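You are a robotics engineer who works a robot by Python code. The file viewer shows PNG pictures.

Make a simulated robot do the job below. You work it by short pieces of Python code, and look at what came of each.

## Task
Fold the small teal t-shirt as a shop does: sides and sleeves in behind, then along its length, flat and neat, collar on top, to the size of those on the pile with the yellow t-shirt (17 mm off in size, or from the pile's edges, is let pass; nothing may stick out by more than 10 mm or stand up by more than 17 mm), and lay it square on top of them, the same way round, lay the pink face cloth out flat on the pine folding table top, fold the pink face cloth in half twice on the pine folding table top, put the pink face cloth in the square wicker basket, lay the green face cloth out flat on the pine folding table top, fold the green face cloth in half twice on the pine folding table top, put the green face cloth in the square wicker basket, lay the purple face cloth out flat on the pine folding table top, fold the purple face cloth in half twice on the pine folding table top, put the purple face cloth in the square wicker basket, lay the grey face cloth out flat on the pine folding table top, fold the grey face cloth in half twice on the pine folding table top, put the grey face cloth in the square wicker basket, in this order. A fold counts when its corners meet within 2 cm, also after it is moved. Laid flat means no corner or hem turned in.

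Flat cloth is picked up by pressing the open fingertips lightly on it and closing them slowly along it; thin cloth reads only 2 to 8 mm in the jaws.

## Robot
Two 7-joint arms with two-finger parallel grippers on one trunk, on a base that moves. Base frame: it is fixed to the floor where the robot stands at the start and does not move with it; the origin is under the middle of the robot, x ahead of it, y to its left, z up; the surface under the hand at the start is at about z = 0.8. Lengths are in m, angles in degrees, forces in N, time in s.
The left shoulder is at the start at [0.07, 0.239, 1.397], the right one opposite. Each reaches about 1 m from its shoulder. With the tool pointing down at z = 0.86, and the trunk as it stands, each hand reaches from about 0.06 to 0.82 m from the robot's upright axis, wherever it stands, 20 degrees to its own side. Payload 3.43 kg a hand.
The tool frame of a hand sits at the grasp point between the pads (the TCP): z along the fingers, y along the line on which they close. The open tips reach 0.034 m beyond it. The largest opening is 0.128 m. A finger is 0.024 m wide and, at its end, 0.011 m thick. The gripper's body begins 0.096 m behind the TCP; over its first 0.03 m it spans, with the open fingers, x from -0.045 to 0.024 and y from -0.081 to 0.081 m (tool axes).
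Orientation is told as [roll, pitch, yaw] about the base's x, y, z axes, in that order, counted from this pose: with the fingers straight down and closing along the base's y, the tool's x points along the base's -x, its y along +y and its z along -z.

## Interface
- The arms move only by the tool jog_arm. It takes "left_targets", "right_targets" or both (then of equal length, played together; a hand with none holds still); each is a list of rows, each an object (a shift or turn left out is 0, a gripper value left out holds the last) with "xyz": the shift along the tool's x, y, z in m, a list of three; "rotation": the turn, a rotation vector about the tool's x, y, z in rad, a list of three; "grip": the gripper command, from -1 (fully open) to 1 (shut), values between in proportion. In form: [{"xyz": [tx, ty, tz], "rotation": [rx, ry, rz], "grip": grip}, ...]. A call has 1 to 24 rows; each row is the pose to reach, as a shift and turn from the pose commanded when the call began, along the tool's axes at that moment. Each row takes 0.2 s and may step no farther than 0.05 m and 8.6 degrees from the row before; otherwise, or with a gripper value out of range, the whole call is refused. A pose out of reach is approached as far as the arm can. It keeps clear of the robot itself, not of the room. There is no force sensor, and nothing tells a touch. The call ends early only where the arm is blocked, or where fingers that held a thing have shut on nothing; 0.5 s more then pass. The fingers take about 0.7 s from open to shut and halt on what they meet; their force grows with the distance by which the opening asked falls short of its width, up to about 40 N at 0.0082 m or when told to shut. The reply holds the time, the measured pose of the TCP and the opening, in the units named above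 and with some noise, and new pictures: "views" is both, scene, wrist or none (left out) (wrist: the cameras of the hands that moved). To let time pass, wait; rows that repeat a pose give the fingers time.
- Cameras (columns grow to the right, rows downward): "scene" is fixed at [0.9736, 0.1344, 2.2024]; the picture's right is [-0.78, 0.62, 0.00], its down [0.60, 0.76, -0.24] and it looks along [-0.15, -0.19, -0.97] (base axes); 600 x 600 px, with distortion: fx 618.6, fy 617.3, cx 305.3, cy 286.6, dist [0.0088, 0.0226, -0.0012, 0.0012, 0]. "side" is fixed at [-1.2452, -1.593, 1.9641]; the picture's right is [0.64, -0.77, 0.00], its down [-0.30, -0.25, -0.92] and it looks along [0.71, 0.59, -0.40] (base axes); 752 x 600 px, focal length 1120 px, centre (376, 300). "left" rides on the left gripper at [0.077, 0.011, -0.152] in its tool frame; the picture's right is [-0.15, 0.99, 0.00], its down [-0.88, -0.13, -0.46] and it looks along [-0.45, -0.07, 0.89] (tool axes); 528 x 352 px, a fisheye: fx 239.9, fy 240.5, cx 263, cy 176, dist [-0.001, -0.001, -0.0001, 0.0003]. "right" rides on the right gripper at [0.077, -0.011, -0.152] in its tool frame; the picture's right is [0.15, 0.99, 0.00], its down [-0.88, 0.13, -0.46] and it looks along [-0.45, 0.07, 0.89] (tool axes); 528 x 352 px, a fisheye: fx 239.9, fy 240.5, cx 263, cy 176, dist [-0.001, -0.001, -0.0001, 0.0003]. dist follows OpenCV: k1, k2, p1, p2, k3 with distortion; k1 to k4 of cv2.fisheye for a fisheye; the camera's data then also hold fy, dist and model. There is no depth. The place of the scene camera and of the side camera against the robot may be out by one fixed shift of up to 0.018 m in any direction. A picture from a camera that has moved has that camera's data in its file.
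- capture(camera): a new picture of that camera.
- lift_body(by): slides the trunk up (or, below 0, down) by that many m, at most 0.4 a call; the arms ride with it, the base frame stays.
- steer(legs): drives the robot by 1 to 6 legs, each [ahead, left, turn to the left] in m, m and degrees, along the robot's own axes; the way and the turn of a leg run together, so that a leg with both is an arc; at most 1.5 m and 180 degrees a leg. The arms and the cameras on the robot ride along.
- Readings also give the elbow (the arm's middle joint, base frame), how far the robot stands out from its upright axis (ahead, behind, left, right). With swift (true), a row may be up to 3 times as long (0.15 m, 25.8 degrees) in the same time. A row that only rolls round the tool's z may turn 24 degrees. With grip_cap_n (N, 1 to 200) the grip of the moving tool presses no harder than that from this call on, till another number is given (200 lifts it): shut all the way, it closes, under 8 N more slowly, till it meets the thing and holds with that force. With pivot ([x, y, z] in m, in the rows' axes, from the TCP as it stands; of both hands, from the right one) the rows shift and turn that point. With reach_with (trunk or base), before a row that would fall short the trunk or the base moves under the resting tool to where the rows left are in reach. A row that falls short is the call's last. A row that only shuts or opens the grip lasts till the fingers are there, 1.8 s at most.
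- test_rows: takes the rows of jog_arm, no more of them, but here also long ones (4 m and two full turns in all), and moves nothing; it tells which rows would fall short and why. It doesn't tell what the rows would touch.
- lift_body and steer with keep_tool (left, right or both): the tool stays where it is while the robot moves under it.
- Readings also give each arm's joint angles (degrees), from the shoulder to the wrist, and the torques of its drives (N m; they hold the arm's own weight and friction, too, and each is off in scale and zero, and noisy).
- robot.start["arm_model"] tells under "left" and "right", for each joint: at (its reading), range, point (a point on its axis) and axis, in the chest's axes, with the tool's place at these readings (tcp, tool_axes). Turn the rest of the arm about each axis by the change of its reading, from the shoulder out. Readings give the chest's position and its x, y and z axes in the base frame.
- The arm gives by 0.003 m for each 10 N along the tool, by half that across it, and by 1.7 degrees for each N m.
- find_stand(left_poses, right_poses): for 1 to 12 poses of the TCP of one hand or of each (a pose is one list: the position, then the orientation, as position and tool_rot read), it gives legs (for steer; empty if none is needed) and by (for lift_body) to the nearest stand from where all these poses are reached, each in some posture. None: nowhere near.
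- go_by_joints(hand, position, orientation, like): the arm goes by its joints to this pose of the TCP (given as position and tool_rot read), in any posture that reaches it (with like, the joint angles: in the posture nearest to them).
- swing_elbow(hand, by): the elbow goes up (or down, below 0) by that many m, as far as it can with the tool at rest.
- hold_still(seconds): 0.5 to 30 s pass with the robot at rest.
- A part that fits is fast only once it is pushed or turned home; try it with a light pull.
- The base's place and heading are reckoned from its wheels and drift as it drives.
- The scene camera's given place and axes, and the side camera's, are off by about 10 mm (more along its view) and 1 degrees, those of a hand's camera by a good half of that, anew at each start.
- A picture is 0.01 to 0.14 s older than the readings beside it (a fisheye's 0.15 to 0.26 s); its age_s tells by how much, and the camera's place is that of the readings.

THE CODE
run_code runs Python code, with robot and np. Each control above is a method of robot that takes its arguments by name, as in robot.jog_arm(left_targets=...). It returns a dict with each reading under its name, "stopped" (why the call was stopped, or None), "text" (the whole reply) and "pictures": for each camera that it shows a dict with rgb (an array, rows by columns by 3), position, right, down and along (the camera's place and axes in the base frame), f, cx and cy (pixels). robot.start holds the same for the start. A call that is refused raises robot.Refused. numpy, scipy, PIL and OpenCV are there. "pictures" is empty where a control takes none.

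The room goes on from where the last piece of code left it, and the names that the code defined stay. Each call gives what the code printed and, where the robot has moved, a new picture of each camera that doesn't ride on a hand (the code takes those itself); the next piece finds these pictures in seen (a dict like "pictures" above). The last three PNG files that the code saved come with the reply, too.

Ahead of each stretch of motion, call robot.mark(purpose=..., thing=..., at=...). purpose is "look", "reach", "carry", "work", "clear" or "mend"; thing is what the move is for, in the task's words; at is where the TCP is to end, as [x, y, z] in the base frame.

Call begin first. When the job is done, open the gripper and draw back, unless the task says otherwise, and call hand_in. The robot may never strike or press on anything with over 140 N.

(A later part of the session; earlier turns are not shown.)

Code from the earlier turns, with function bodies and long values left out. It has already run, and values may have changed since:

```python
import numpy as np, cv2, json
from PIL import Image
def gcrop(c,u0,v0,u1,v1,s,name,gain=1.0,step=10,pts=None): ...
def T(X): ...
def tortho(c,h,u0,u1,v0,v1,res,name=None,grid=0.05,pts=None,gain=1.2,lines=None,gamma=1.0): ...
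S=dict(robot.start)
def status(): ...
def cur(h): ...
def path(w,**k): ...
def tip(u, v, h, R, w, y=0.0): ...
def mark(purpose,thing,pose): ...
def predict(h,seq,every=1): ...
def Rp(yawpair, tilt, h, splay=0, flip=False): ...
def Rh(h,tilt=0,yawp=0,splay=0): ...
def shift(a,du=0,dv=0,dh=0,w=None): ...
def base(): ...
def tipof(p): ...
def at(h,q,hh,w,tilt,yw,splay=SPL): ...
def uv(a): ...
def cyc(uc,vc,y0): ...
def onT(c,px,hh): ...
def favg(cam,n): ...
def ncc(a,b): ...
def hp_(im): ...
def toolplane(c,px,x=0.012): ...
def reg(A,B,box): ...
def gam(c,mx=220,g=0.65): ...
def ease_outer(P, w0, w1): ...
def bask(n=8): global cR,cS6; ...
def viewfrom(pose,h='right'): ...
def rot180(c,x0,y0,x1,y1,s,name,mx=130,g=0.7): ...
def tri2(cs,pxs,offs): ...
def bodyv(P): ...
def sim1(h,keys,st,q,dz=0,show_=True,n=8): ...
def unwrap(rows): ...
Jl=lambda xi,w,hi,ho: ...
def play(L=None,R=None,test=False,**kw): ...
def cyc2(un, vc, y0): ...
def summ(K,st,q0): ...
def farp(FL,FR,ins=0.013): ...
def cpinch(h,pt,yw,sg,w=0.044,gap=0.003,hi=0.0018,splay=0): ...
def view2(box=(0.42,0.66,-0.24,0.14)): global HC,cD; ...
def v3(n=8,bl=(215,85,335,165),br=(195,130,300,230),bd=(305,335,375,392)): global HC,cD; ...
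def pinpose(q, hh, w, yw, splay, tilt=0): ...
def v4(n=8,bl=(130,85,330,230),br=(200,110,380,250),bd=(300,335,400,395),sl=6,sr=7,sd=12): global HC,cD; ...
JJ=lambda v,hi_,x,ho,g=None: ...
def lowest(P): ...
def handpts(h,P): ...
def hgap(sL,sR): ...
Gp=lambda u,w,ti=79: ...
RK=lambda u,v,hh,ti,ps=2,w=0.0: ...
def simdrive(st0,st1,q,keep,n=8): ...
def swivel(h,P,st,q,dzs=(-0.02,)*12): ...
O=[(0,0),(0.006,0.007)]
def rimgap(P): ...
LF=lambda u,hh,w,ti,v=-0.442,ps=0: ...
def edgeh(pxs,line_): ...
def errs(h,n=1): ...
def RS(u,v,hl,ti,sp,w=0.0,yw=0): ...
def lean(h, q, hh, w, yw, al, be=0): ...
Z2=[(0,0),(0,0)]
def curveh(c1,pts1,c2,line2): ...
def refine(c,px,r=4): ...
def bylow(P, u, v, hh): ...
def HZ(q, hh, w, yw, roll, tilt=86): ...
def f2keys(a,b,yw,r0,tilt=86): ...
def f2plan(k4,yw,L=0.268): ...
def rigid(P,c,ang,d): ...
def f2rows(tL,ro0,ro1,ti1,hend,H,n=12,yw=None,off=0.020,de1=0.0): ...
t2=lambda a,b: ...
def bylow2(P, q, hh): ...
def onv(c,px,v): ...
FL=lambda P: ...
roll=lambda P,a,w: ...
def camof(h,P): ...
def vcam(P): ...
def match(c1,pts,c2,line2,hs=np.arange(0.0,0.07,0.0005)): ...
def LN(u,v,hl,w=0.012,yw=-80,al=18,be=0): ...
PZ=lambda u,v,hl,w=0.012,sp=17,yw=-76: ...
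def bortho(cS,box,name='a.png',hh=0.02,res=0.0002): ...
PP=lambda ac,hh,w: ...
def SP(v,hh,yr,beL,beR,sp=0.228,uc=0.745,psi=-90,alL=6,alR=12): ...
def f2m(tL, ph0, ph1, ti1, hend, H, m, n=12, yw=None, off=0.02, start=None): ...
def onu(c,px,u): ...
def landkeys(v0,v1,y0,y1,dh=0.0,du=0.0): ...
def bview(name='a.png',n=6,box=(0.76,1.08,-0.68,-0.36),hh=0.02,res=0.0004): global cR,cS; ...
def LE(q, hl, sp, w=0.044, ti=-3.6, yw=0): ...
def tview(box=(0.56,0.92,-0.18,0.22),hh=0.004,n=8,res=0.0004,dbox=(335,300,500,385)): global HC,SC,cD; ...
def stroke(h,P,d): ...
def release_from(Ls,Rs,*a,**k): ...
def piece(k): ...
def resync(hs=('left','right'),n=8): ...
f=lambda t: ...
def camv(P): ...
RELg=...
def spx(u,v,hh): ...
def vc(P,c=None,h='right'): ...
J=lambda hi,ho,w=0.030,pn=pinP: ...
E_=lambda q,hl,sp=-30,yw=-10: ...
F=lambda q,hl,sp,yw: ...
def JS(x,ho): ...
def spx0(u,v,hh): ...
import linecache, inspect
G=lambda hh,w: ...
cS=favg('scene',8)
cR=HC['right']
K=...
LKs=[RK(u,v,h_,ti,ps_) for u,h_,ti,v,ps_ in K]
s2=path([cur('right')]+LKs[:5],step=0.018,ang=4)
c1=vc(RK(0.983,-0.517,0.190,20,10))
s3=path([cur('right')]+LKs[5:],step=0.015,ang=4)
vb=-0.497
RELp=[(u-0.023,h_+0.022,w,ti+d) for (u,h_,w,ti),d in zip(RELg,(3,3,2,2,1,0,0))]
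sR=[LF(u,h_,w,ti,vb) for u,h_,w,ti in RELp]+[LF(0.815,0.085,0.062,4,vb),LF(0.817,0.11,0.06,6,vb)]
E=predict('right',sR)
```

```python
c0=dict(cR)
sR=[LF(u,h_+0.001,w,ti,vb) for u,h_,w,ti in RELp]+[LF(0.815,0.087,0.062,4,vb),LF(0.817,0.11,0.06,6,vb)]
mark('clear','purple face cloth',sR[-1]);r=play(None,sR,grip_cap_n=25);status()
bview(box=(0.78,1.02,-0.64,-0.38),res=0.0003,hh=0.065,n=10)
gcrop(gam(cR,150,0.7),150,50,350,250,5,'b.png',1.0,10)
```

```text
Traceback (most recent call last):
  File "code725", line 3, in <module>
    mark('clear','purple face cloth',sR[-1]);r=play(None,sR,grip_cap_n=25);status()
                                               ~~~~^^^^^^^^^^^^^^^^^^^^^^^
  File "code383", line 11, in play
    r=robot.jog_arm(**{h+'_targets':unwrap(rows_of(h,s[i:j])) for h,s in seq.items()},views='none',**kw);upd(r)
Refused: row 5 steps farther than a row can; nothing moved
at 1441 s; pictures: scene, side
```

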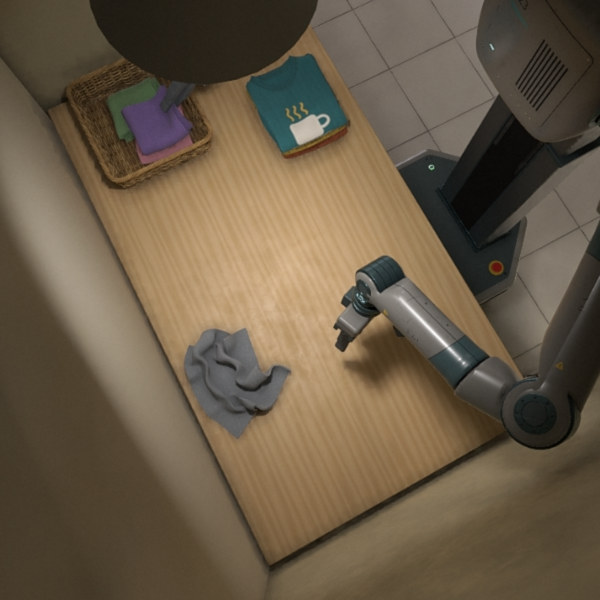

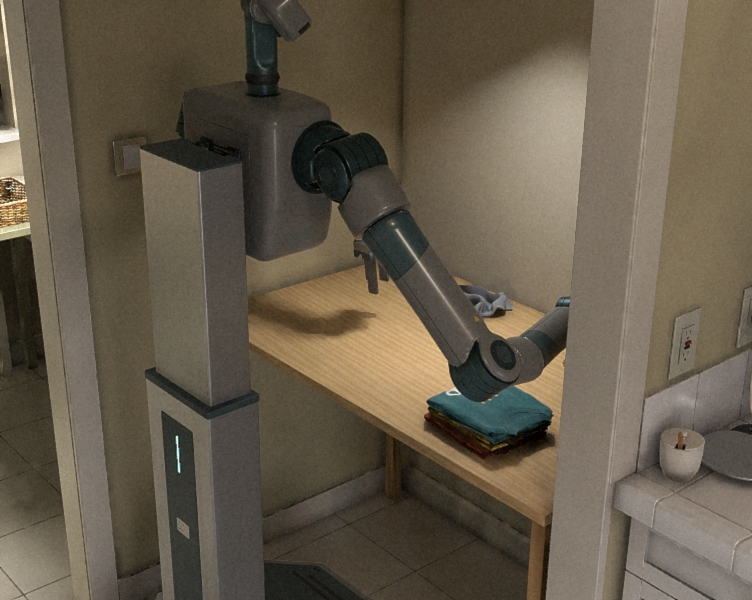

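```python
sR=[LF(u,h_+0.001,w,ti,vb) for (u,h_,w,_),ti in zip(RELp,(40,37,31,24,16,9,4))]+[LF(0.815,0.087,0.062,4,vb),LF(0.817,0.11,0.06,6,vb)]
r=play(None,sR,grip_cap_n=25);status()
bview(box=(0.78,1.02,-0.64,-0.38),res=0.0003,hh=0.065,n=10)
gcrop(gam(cR,150,0.7),150,50,350,250,5,'b.png',1.0,10)
```

```text
left tcp [0.7439 0.1828 0.1323] err [ 0.8 -0.9 -0.4] ori [-70.4   9.1 -13.8] w 0.0458 elbow [0.6  0.45 0.47] q [71, 40, -105, 114, 49, -80, 14]
right tcp [ 0.844  -0.4969  0.1463] err [ 0.7  0.1 -0.6] ori [90.1  0.3 -5.9] w 0.0592 elbow [ 0.48 -0.56  0.35] q [33, 44, -26, 84, 49, -94, -75]
t 1443.4 stopped None chest z 1.3966
at 1443 s; pictures: scene, side, a.png, h.png, b.png
```

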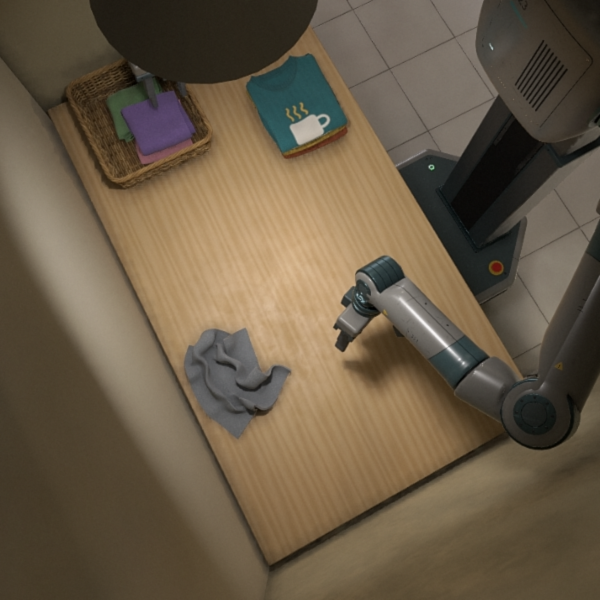

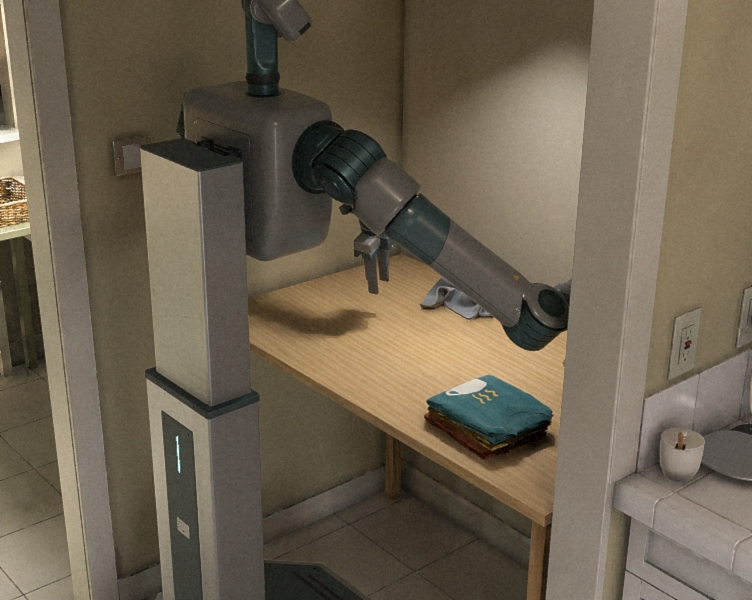

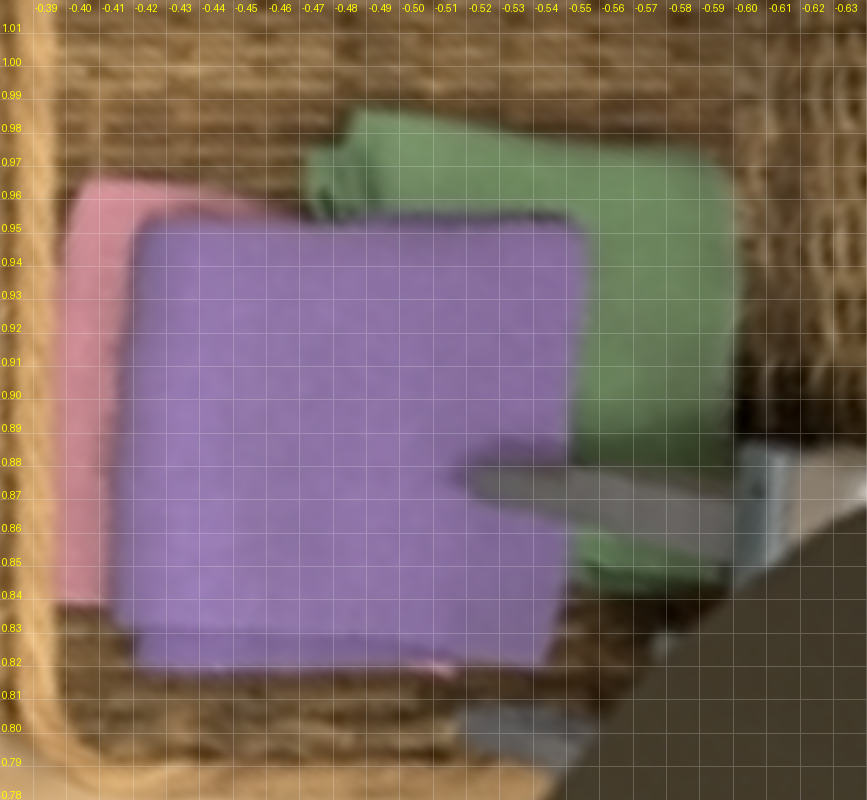

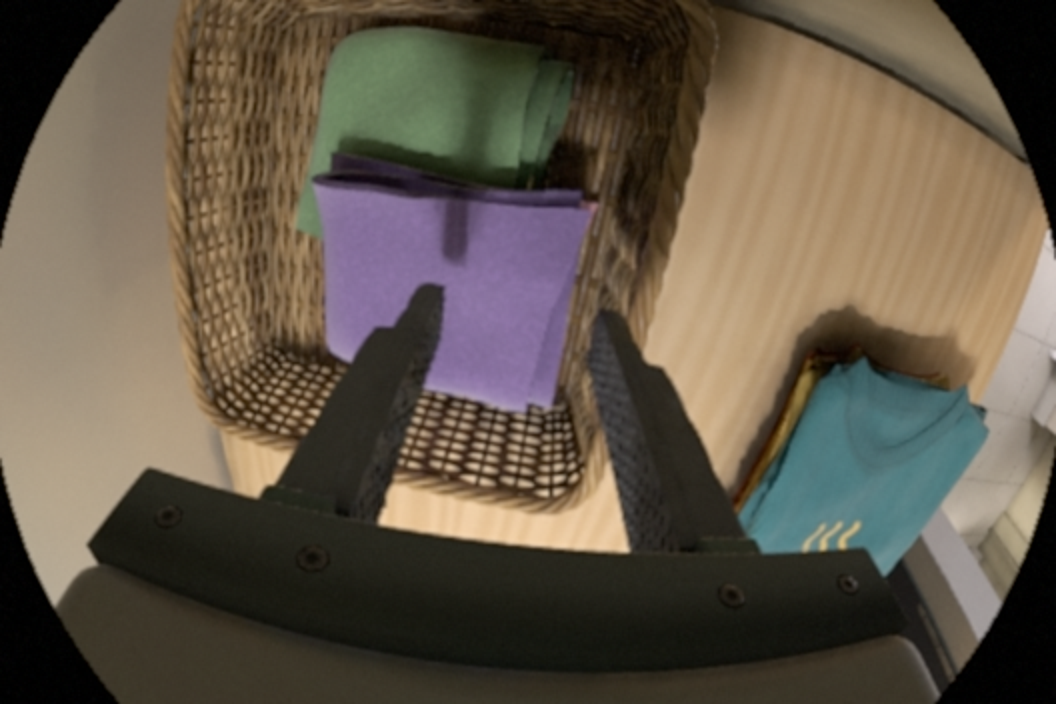

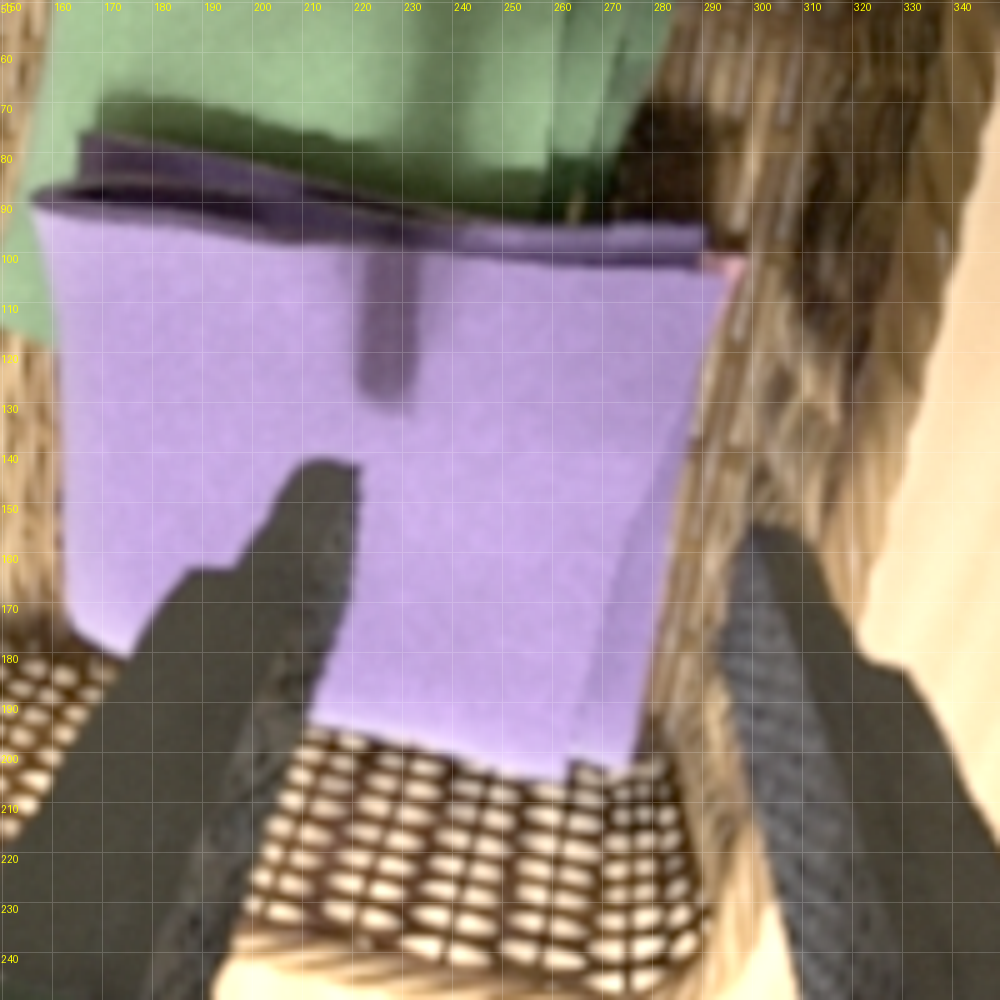

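```python
cR=favg('right',12);gcrop(gam(cR,150,0.8),255,80,310,120,18,'b.png',1.0,5)
print('k4',tri2([cR,cS],[(296,104),spx(0.820,-0.542,0.065)],O))
print('lower corner',[onT(cR,(291,95),h_).round(4) for h_ in(0.05,0.056,0.062)])
print('upper crease',tri2([cR,cS],[(157,90),spx(0.952,-0.556,0.065)],O),'lower',[onT(cR,(166,76),h_).round(4) for h_ in (0.045,0.05)])
print('tube near',tri2([cR,cS],[(263,205),spx(0.832,-0.416,0.065)],O))
SC=favg('scene',16);tortho(gam(SC,170,0.8),0.008,0.84,1.14,-0.04,0.32,0.0003,'a.png',grid=0.02,gain=1.0)
cL=favg('left',10);gcrop(gam(cL,200,0.8),325,115,445,255,8,'c.png',1.0,10)
```

```text
k4 (array([ 0.8218, -0.5412,  0.0662]), [0.0017, 0.0017])
lower corner [array([ 0.829 , -0.5466,  0.05  ]), array([ 0.8293, -0.5474,  0.056 ]), array([ 0.8295, -0.5481,  0.062 ])]
upper crease (array([ 0.9508, -0.5404,  0.0885]), [0.001, 0.001]) lower [array([ 0.964 , -0.5487,  0.045 ]), array([ 0.9614, -0.5492,  0.05  ])]
tube near (array([ 0.8336, -0.4207,  0.0563]), [0.0023, 0.0023])
at 1443 s; pictures: b.png, a.png, c.png
```

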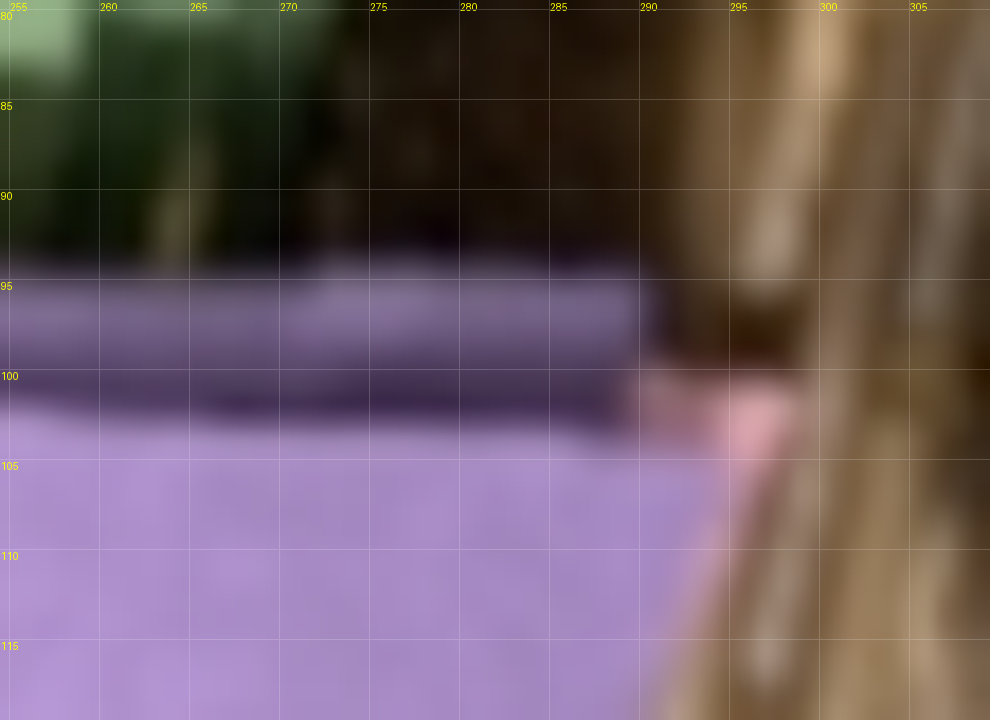

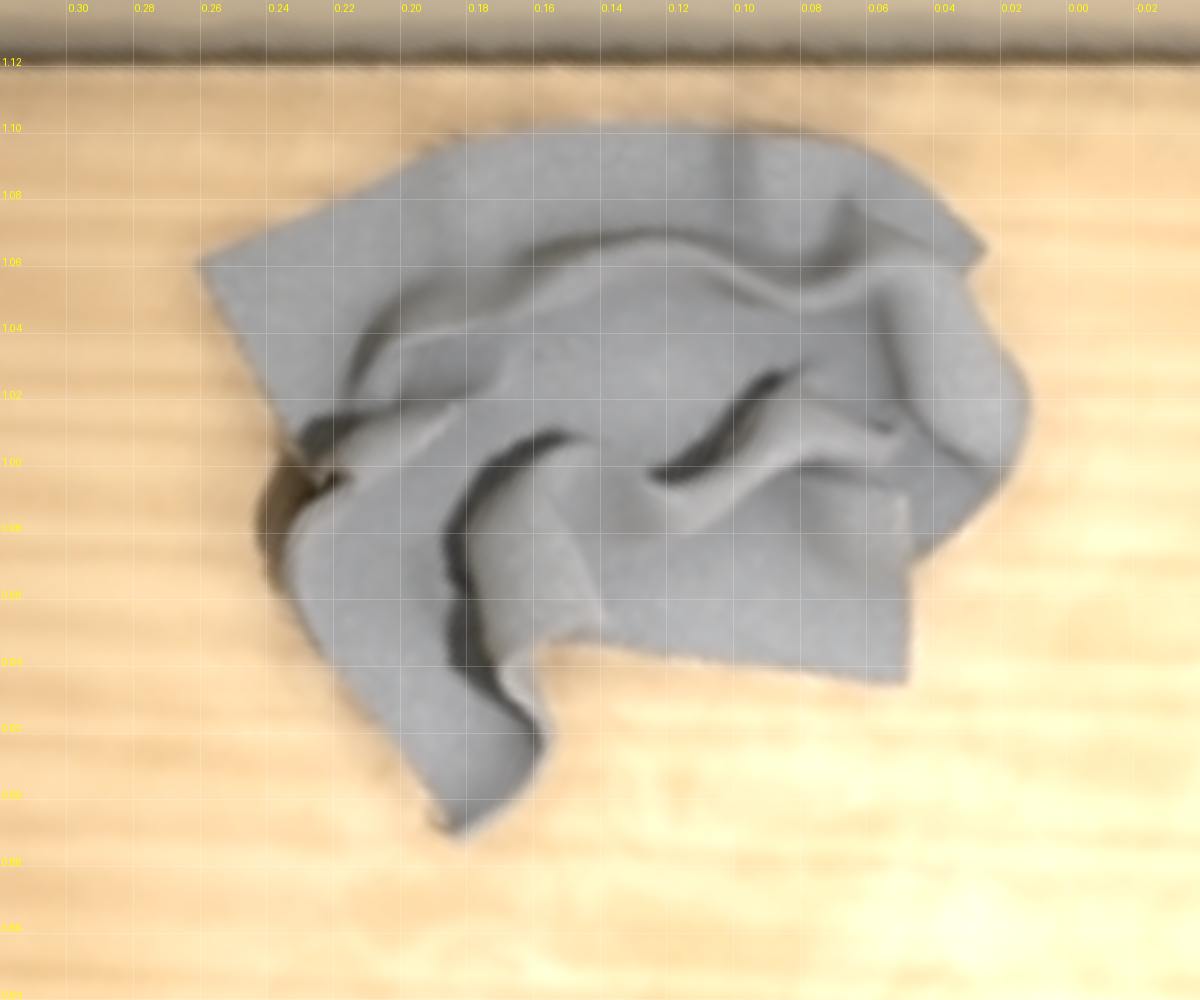

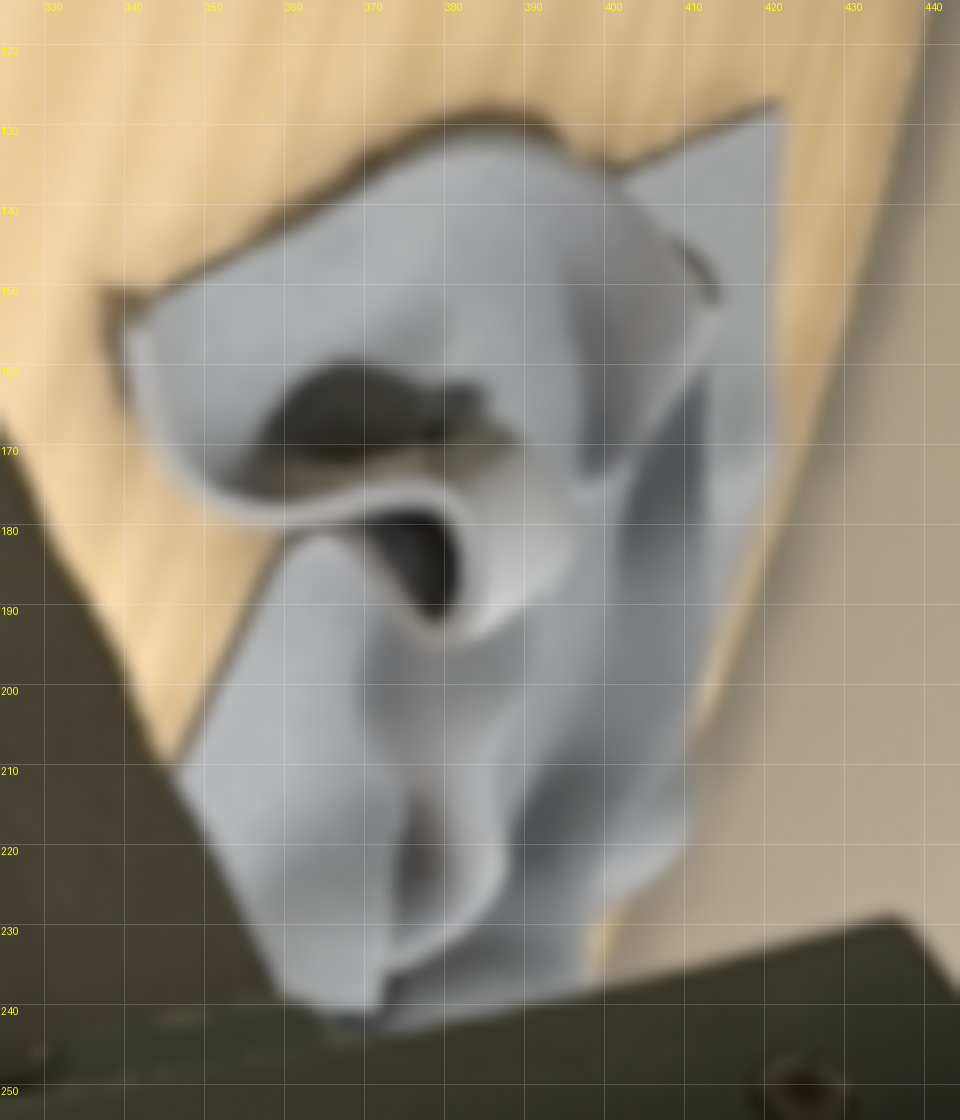

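```python
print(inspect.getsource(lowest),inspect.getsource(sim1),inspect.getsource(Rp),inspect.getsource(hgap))
def EP(h,q,hl,ti,yw,sp=0,w=0.004):
    # press with the near finger's outer edge (ti>0) at q
    R=Rh(h,ti,yw,sp);P=tip(q[0],q[1],0.03,R,w);sg=-1 if h=='left' else 1
    e=T(P[0]+R@np.array([0,sg*(w/2+0.008)*min(1,ti/8),0.034]))
    P=shift(P,q[0]-e[0],q[1]-e[1],0);return shift(P,dh=hl-lowest(P)[2])
st=base();qR=np.array(S['right_joint angles'],float);qL=np.array(S['left_joint angles'],float)
pR=np.array([0.951,0.077]);pL=np.array([0.921,0.194])
for ti,yw in((14,20),(20,25),(26,30)):
    print(ti,yw)
    keys=[('c',cur('right')),('m',at('right',(0.87,-0.3),0.135,0.03,10,10,0)),('a',EP('right',pR,0.04,ti,yw)),('p',EP('right',pR,0.0034,ti,yw)),('m',EP('right',(0.80,-0.06),0.0034,ti*0.7,yw+3)),('e',EP('right',(0.615,-0.0955),0.0034,ti*0.5,yw+3))]
    sim1('right',keys,st,qR.copy())
    for spl in (0,8,16): print('gap',spl,hgap([EP('left',pL,0.0034,10,10,spl)],[EP('right',pR,0.0034,ti,yw)]))
```

```text
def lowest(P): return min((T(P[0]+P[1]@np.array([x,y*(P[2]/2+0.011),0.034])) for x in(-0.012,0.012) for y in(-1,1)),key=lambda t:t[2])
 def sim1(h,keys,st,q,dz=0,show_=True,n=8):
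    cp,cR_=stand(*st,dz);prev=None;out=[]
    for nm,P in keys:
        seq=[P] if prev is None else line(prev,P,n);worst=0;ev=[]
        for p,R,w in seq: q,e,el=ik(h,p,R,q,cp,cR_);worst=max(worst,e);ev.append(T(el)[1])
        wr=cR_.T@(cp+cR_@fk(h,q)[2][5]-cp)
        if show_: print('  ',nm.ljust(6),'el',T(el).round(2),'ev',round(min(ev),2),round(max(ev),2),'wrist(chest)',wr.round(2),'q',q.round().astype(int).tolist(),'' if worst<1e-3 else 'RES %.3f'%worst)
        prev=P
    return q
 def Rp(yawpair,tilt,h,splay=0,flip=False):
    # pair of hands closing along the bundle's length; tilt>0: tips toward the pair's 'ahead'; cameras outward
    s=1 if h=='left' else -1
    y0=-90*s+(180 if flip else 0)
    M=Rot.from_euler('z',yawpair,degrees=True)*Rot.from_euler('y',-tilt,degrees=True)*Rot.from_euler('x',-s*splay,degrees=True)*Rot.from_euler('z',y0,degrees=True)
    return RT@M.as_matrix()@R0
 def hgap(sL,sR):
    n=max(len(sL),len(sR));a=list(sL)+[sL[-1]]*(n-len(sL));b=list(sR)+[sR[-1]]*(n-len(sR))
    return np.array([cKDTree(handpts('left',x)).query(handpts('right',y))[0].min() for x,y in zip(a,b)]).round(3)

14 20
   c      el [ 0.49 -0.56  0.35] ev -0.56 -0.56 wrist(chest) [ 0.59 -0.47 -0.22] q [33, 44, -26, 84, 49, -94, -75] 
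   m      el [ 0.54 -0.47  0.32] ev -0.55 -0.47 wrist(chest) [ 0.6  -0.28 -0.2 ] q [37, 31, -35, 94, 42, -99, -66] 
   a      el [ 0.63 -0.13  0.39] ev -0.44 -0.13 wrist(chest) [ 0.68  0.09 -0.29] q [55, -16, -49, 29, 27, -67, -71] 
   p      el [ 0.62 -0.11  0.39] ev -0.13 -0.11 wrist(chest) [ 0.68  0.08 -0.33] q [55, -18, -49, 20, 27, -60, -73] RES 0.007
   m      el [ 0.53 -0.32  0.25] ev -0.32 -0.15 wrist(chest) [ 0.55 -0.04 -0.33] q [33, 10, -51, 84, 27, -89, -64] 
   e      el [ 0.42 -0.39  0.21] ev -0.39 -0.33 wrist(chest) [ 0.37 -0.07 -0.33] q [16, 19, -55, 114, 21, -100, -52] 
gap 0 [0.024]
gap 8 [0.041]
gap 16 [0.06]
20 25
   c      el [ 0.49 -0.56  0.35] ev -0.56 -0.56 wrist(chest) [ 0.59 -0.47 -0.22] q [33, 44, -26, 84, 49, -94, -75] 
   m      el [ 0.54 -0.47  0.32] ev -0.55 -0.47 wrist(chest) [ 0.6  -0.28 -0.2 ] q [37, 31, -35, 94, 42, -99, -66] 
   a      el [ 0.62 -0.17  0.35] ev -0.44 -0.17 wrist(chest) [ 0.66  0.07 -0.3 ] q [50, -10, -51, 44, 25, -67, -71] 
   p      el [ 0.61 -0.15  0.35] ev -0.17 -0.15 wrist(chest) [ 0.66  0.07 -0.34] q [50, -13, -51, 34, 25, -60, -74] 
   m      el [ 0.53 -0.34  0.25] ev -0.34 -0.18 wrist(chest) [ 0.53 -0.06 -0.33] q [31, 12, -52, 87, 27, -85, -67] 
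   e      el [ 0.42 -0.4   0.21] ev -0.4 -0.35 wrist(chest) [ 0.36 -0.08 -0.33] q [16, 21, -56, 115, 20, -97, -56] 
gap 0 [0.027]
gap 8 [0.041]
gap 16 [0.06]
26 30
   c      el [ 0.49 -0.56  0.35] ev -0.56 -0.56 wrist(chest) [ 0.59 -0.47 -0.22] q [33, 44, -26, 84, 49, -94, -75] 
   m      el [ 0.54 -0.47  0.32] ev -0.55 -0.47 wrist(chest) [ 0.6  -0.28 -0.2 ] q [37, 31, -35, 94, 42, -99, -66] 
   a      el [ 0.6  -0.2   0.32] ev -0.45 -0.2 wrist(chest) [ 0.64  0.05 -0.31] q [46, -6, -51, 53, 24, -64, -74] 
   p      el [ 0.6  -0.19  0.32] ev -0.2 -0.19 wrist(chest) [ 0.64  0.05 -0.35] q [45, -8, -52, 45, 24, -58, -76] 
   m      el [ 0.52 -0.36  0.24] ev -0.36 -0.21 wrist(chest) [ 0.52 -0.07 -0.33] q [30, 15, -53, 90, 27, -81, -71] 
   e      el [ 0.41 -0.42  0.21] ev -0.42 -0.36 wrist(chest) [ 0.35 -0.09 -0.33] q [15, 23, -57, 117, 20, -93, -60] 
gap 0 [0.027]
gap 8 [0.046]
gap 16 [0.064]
at 1443 s; pictures: none, as the robot has not moved
```

```python
def CP(h,q,hl,ti,yw,sp=0,w=0.004):
    # pose whose lowest fingertip patch is centred at q, lowest point at height hl
    R=Rh(h,ti,yw,sp);P=tip(q[0],q[1],0.03,R,w)
    C=np.array([T(P[0]+R@np.array([x,y*(w/2+0.009),0.034])) for x in(-0.010,0.010) for y in(-1,1)])
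    k=np.exp(-(C[:,2]-C[:,2].min())/0.002);e=(C*k[:,None]).sum(0)/k.sum()
    P=shift(P,q[0]-e[0],q[1]-e[1],0);return shift(P,dh=hl-lowest(P)[2])
pR=np.array([0.954,0.075]);pL=np.array([0.921,0.194])
AR=CP('right',pR,0.0030,26,30);AL=CP('left',pL,0.0032,0,20,8)
sR=path([cur('right'),at('right',(0.852,-0.485),0.135,0.054,7,1,0),at('right',(0.87,-0.34),0.138,0.035,12,10,0),at('right',(0.915,-0.08),0.10,0.012,21,23,0),CP('right',pR+(-0.003,-0.012),0.042,26,30),CP('right',pR,0.014,26,30),AR],step=0.04)
sL=path([cur('left'),CP('left',pL+(-0.04,0.008),0.075,4,20,6,0.012),CP('left',pL+(-0.003,0.004),0.035,0,20,8),CP('left',pL,0.012,0,20,8),AL],step=0.026)
sL=[cur('left')]*(len(sR)-len(sL))+sL
print(len(sL),len(sR),hgap(sL,sR).min());print([tipof(p).round(3).tolist() for p in sR])
KR=[(pR,26,30),((0.925,0.035),25,30),((0.875,-0.02),22,31),((0.79,-0.068),18,32),((0.70,-0.092),14,33),((0.616,-0.0975),10,33)]
KL=[(pL,20,8),((0.908,0.199),15,8),((0.878,0.188),6,7),((0.806,0.158),-2,6),((0.717,0.136),-6,4),((0.633,0.1305),-6,2)]
def through(K,f,ns):
    out=[]
    for a,b,n in zip(K[:-1],K[1:],ns):
        for t in np.arange(1,n+1)/n: out.append(f(*[np.array(x,float)*(1-t)+np.array(y,float)*t for x,y in zip(a,b)]))
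    return out
ns=(3,3,3,3,4)
dR=through(KR,lambda q,ti,yw:CP('right',q,0.0032,ti,yw),ns);dL=through(KL,lambda q,yw,sp:CP('left',q,0.0034,0,yw,sp),ns)
EL=predict('left',sL+dL);ER=predict('right',sR+dR);print(hgap(dL,dR).min());r=play(sL+dL,sR+dR,test=True)
```

```text
17 17 0.048
[[0.851, -0.485, 0.128], [0.857, -0.447, 0.135], [0.862, -0.408, 0.137], [0.867, -0.369, 0.136], [0.873, -0.33, 0.133], [0.879, -0.291, 0.129], [0.885, -0.252, 0.125], [0.892, -0.213, 0.119], [0.899, -0.174, 0.113], [0.906, -0.136, 0.107], [0.914, -0.098, 0.099], [0.923, -0.06, 0.09], [0.932, -0.023, 0.079], [0.943, 0.013, 0.067], [0.954, 0.048, 0.052], [0.962, 0.076, 0.028], [0.962, 0.08, 0.009]]
left elbow v range 0.35 0.45 h min 0.42 end [0.58 0.44 0.42] q [61, 37, -108, 112, 53, -66, -11] res 0.0001
right elbow v range -0.56 -0.18 h min 0.21 end [ 0.42 -0.41  0.21] q [17, 22, -56, 115, 22, -96, -61] res 0.0001
0.058
test 33 rows: every row is in reach
at 1443 s; pictures: scene, side
```

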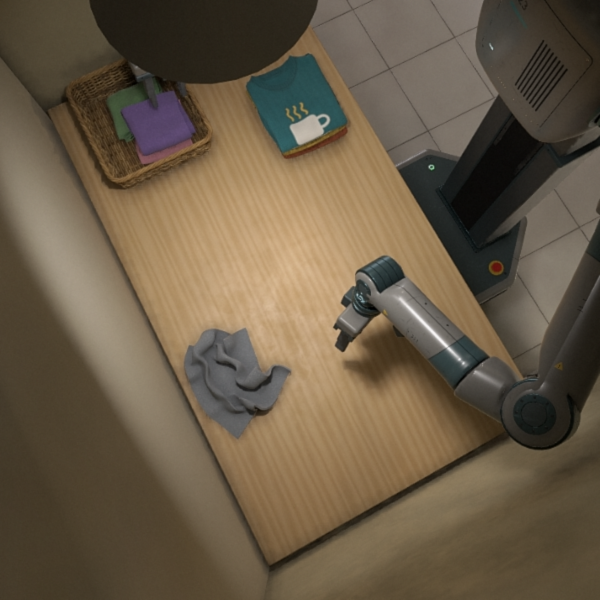

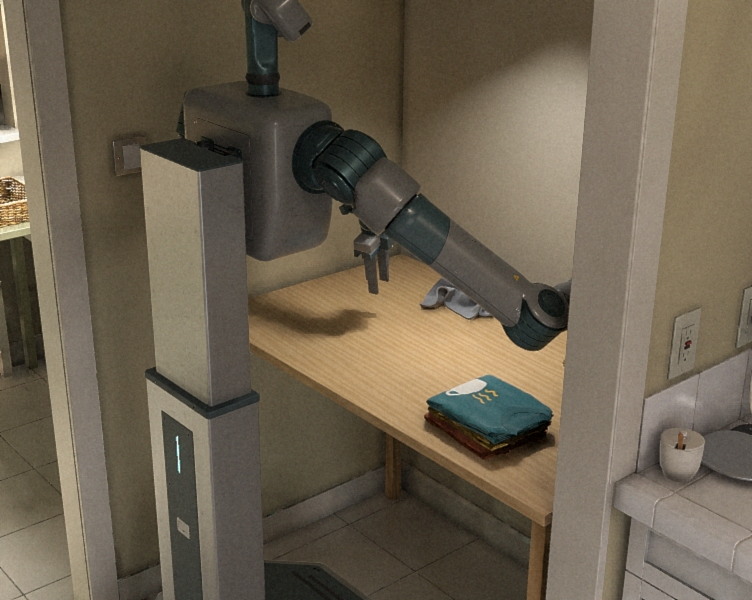

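```python
sR=sR[:-1]+[shift(AR,dh=0.004),AR];sL=sL[1:-1]+[shift(AL,dh=0.003),AL];sL=[cur('left')]*(len(sR)-len(sL))+sL
mark('reach','grey face cloth',AR);r=play(sL,sR,grip_cap_n=20);status()
HC={h:favg(h,4) for h in('left','right')}
Image.fromarray(np.vstack([gam(HC[h],230,0.8)['rgb'] for h in('left','right')])).resize((1056,1408),Image.BICUBIC).save('h.png')
cS=favg('scene',10);bortho(cS,(0.76,1.08,-0.68,-0.36),'a.png',0.065,0.0004)
```

```text
left tcp [0.9223 0.1928 0.0398] err [ 0.9 -0.   1.3] ori [-69.8  -7.5  -2.5] w 0.0043 elbow [0.63 0.36 0.42] q [64, 25, -93, 55, 84, -59, -40]
right tcp [0.9508 0.0752 0.0413] err [1.3 2.8 2. ] ori [117.6  12.7 -23.1] w 0.0038 elbow [ 0.6  -0.19  0.32] q [46, -8, -51, 45, 24, -58, -77]
t 1447.7 stopped None chest z 1.3969
at 1448 s; pictures: scene, side, h.png, a.png
```

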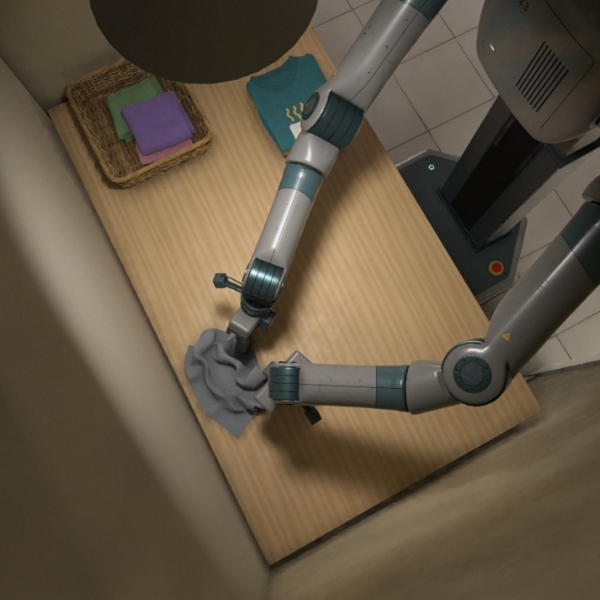

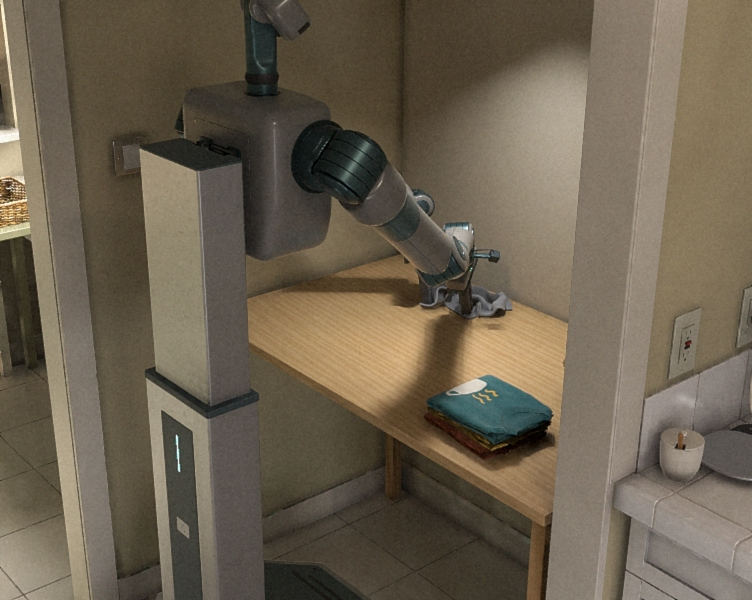

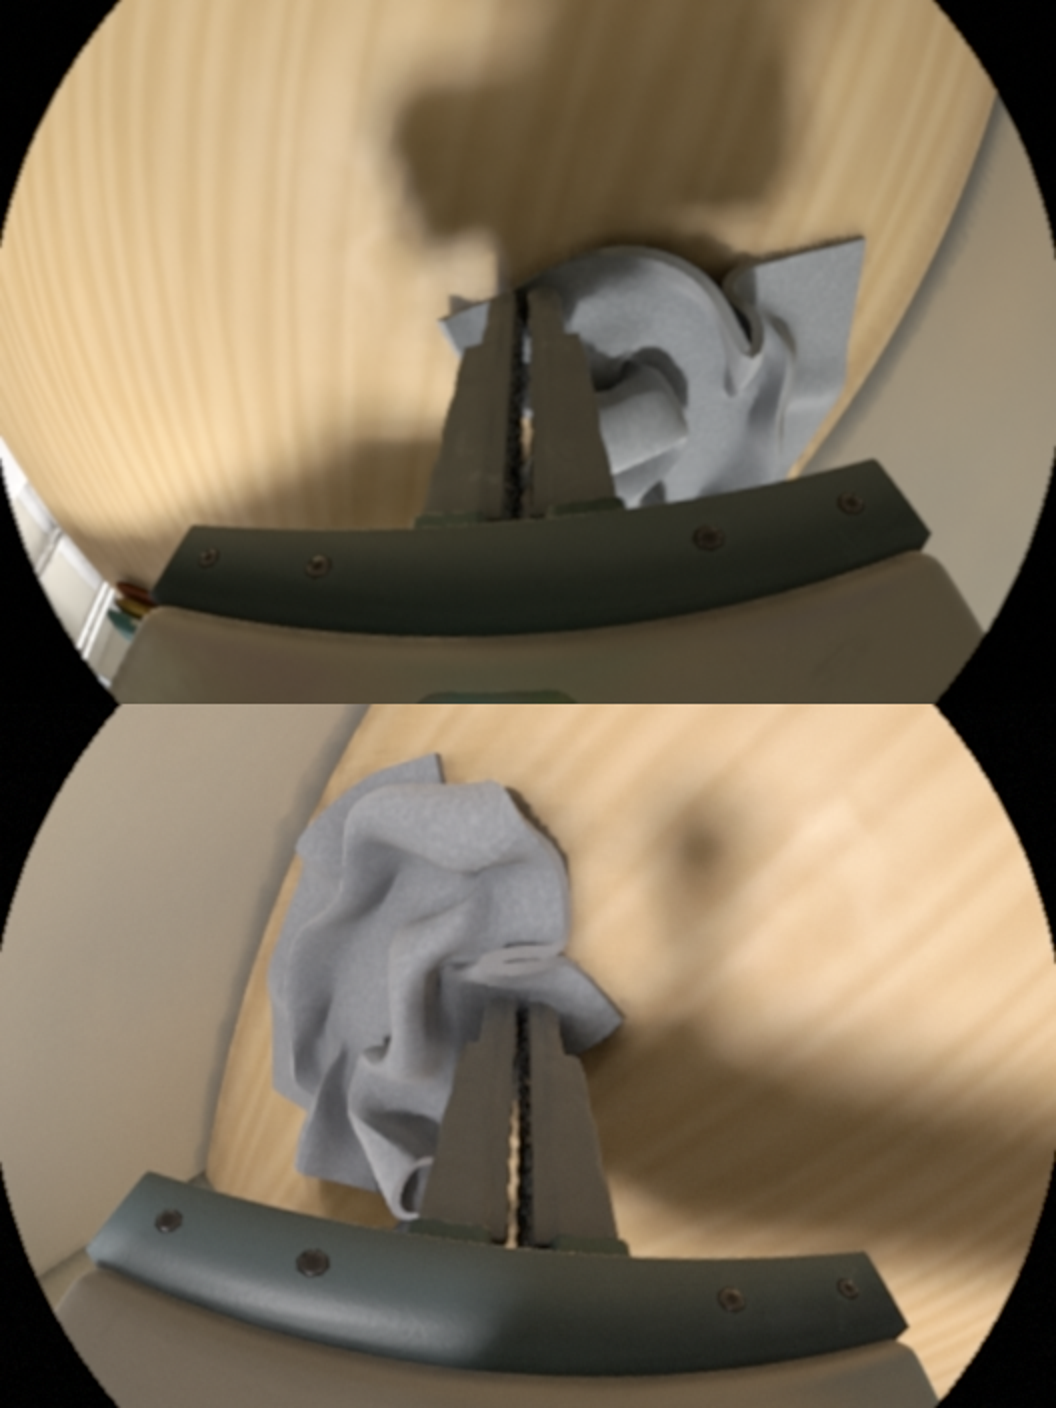

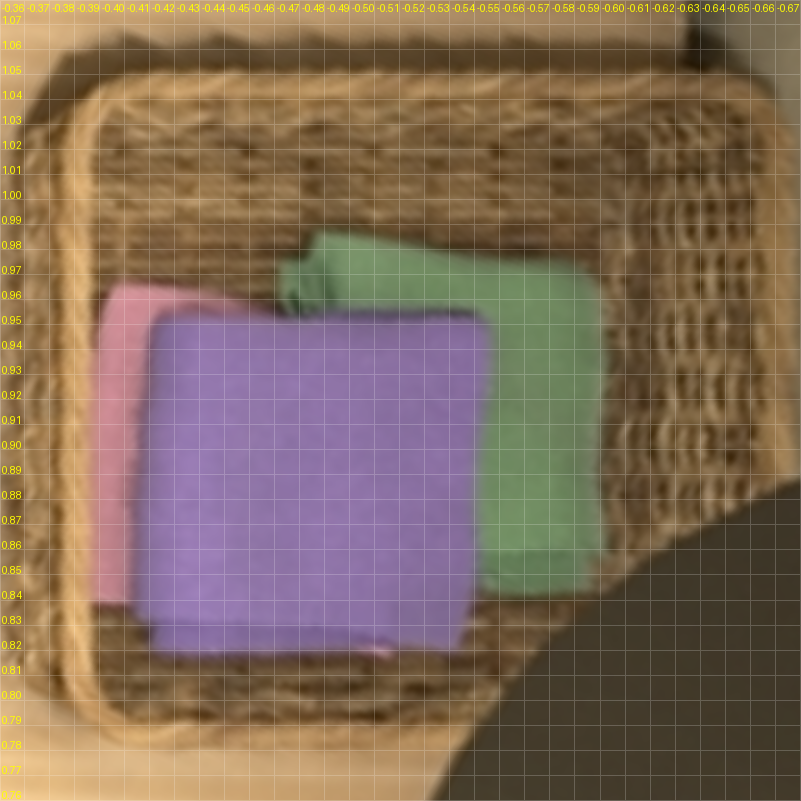

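```python
dR=through(KR,lambda q,ti,yw:CP('right',q,0.0035,ti,yw),ns)
mark('work','grey face cloth',dR[-1]);r=play(dL,dR);status()
tview(box=(0.54,0.96,-0.20,0.26))
```

```text
left tcp [0.6346 0.1293 0.0397] err [ 1.6 -0.7  1.9] ori [-96.1  -2.3   0. ] w 0.0043 elbow [0.58 0.44 0.41] q [61, 38, -107, 113, 53, -67, -11]
right tcp [ 0.6197 -0.0948  0.0409] err [1.9 1.5 1.7] ori [122.6   5.6  -8.9] w 0.0038 elbow [ 0.42 -0.41  0.21] q [17, 22, -56, 116, 22, -96, -60]
t 1451.4 stopped None chest z 1.3959
at 1451 s; pictures: scene, side, a.png, h.png, d.png
```

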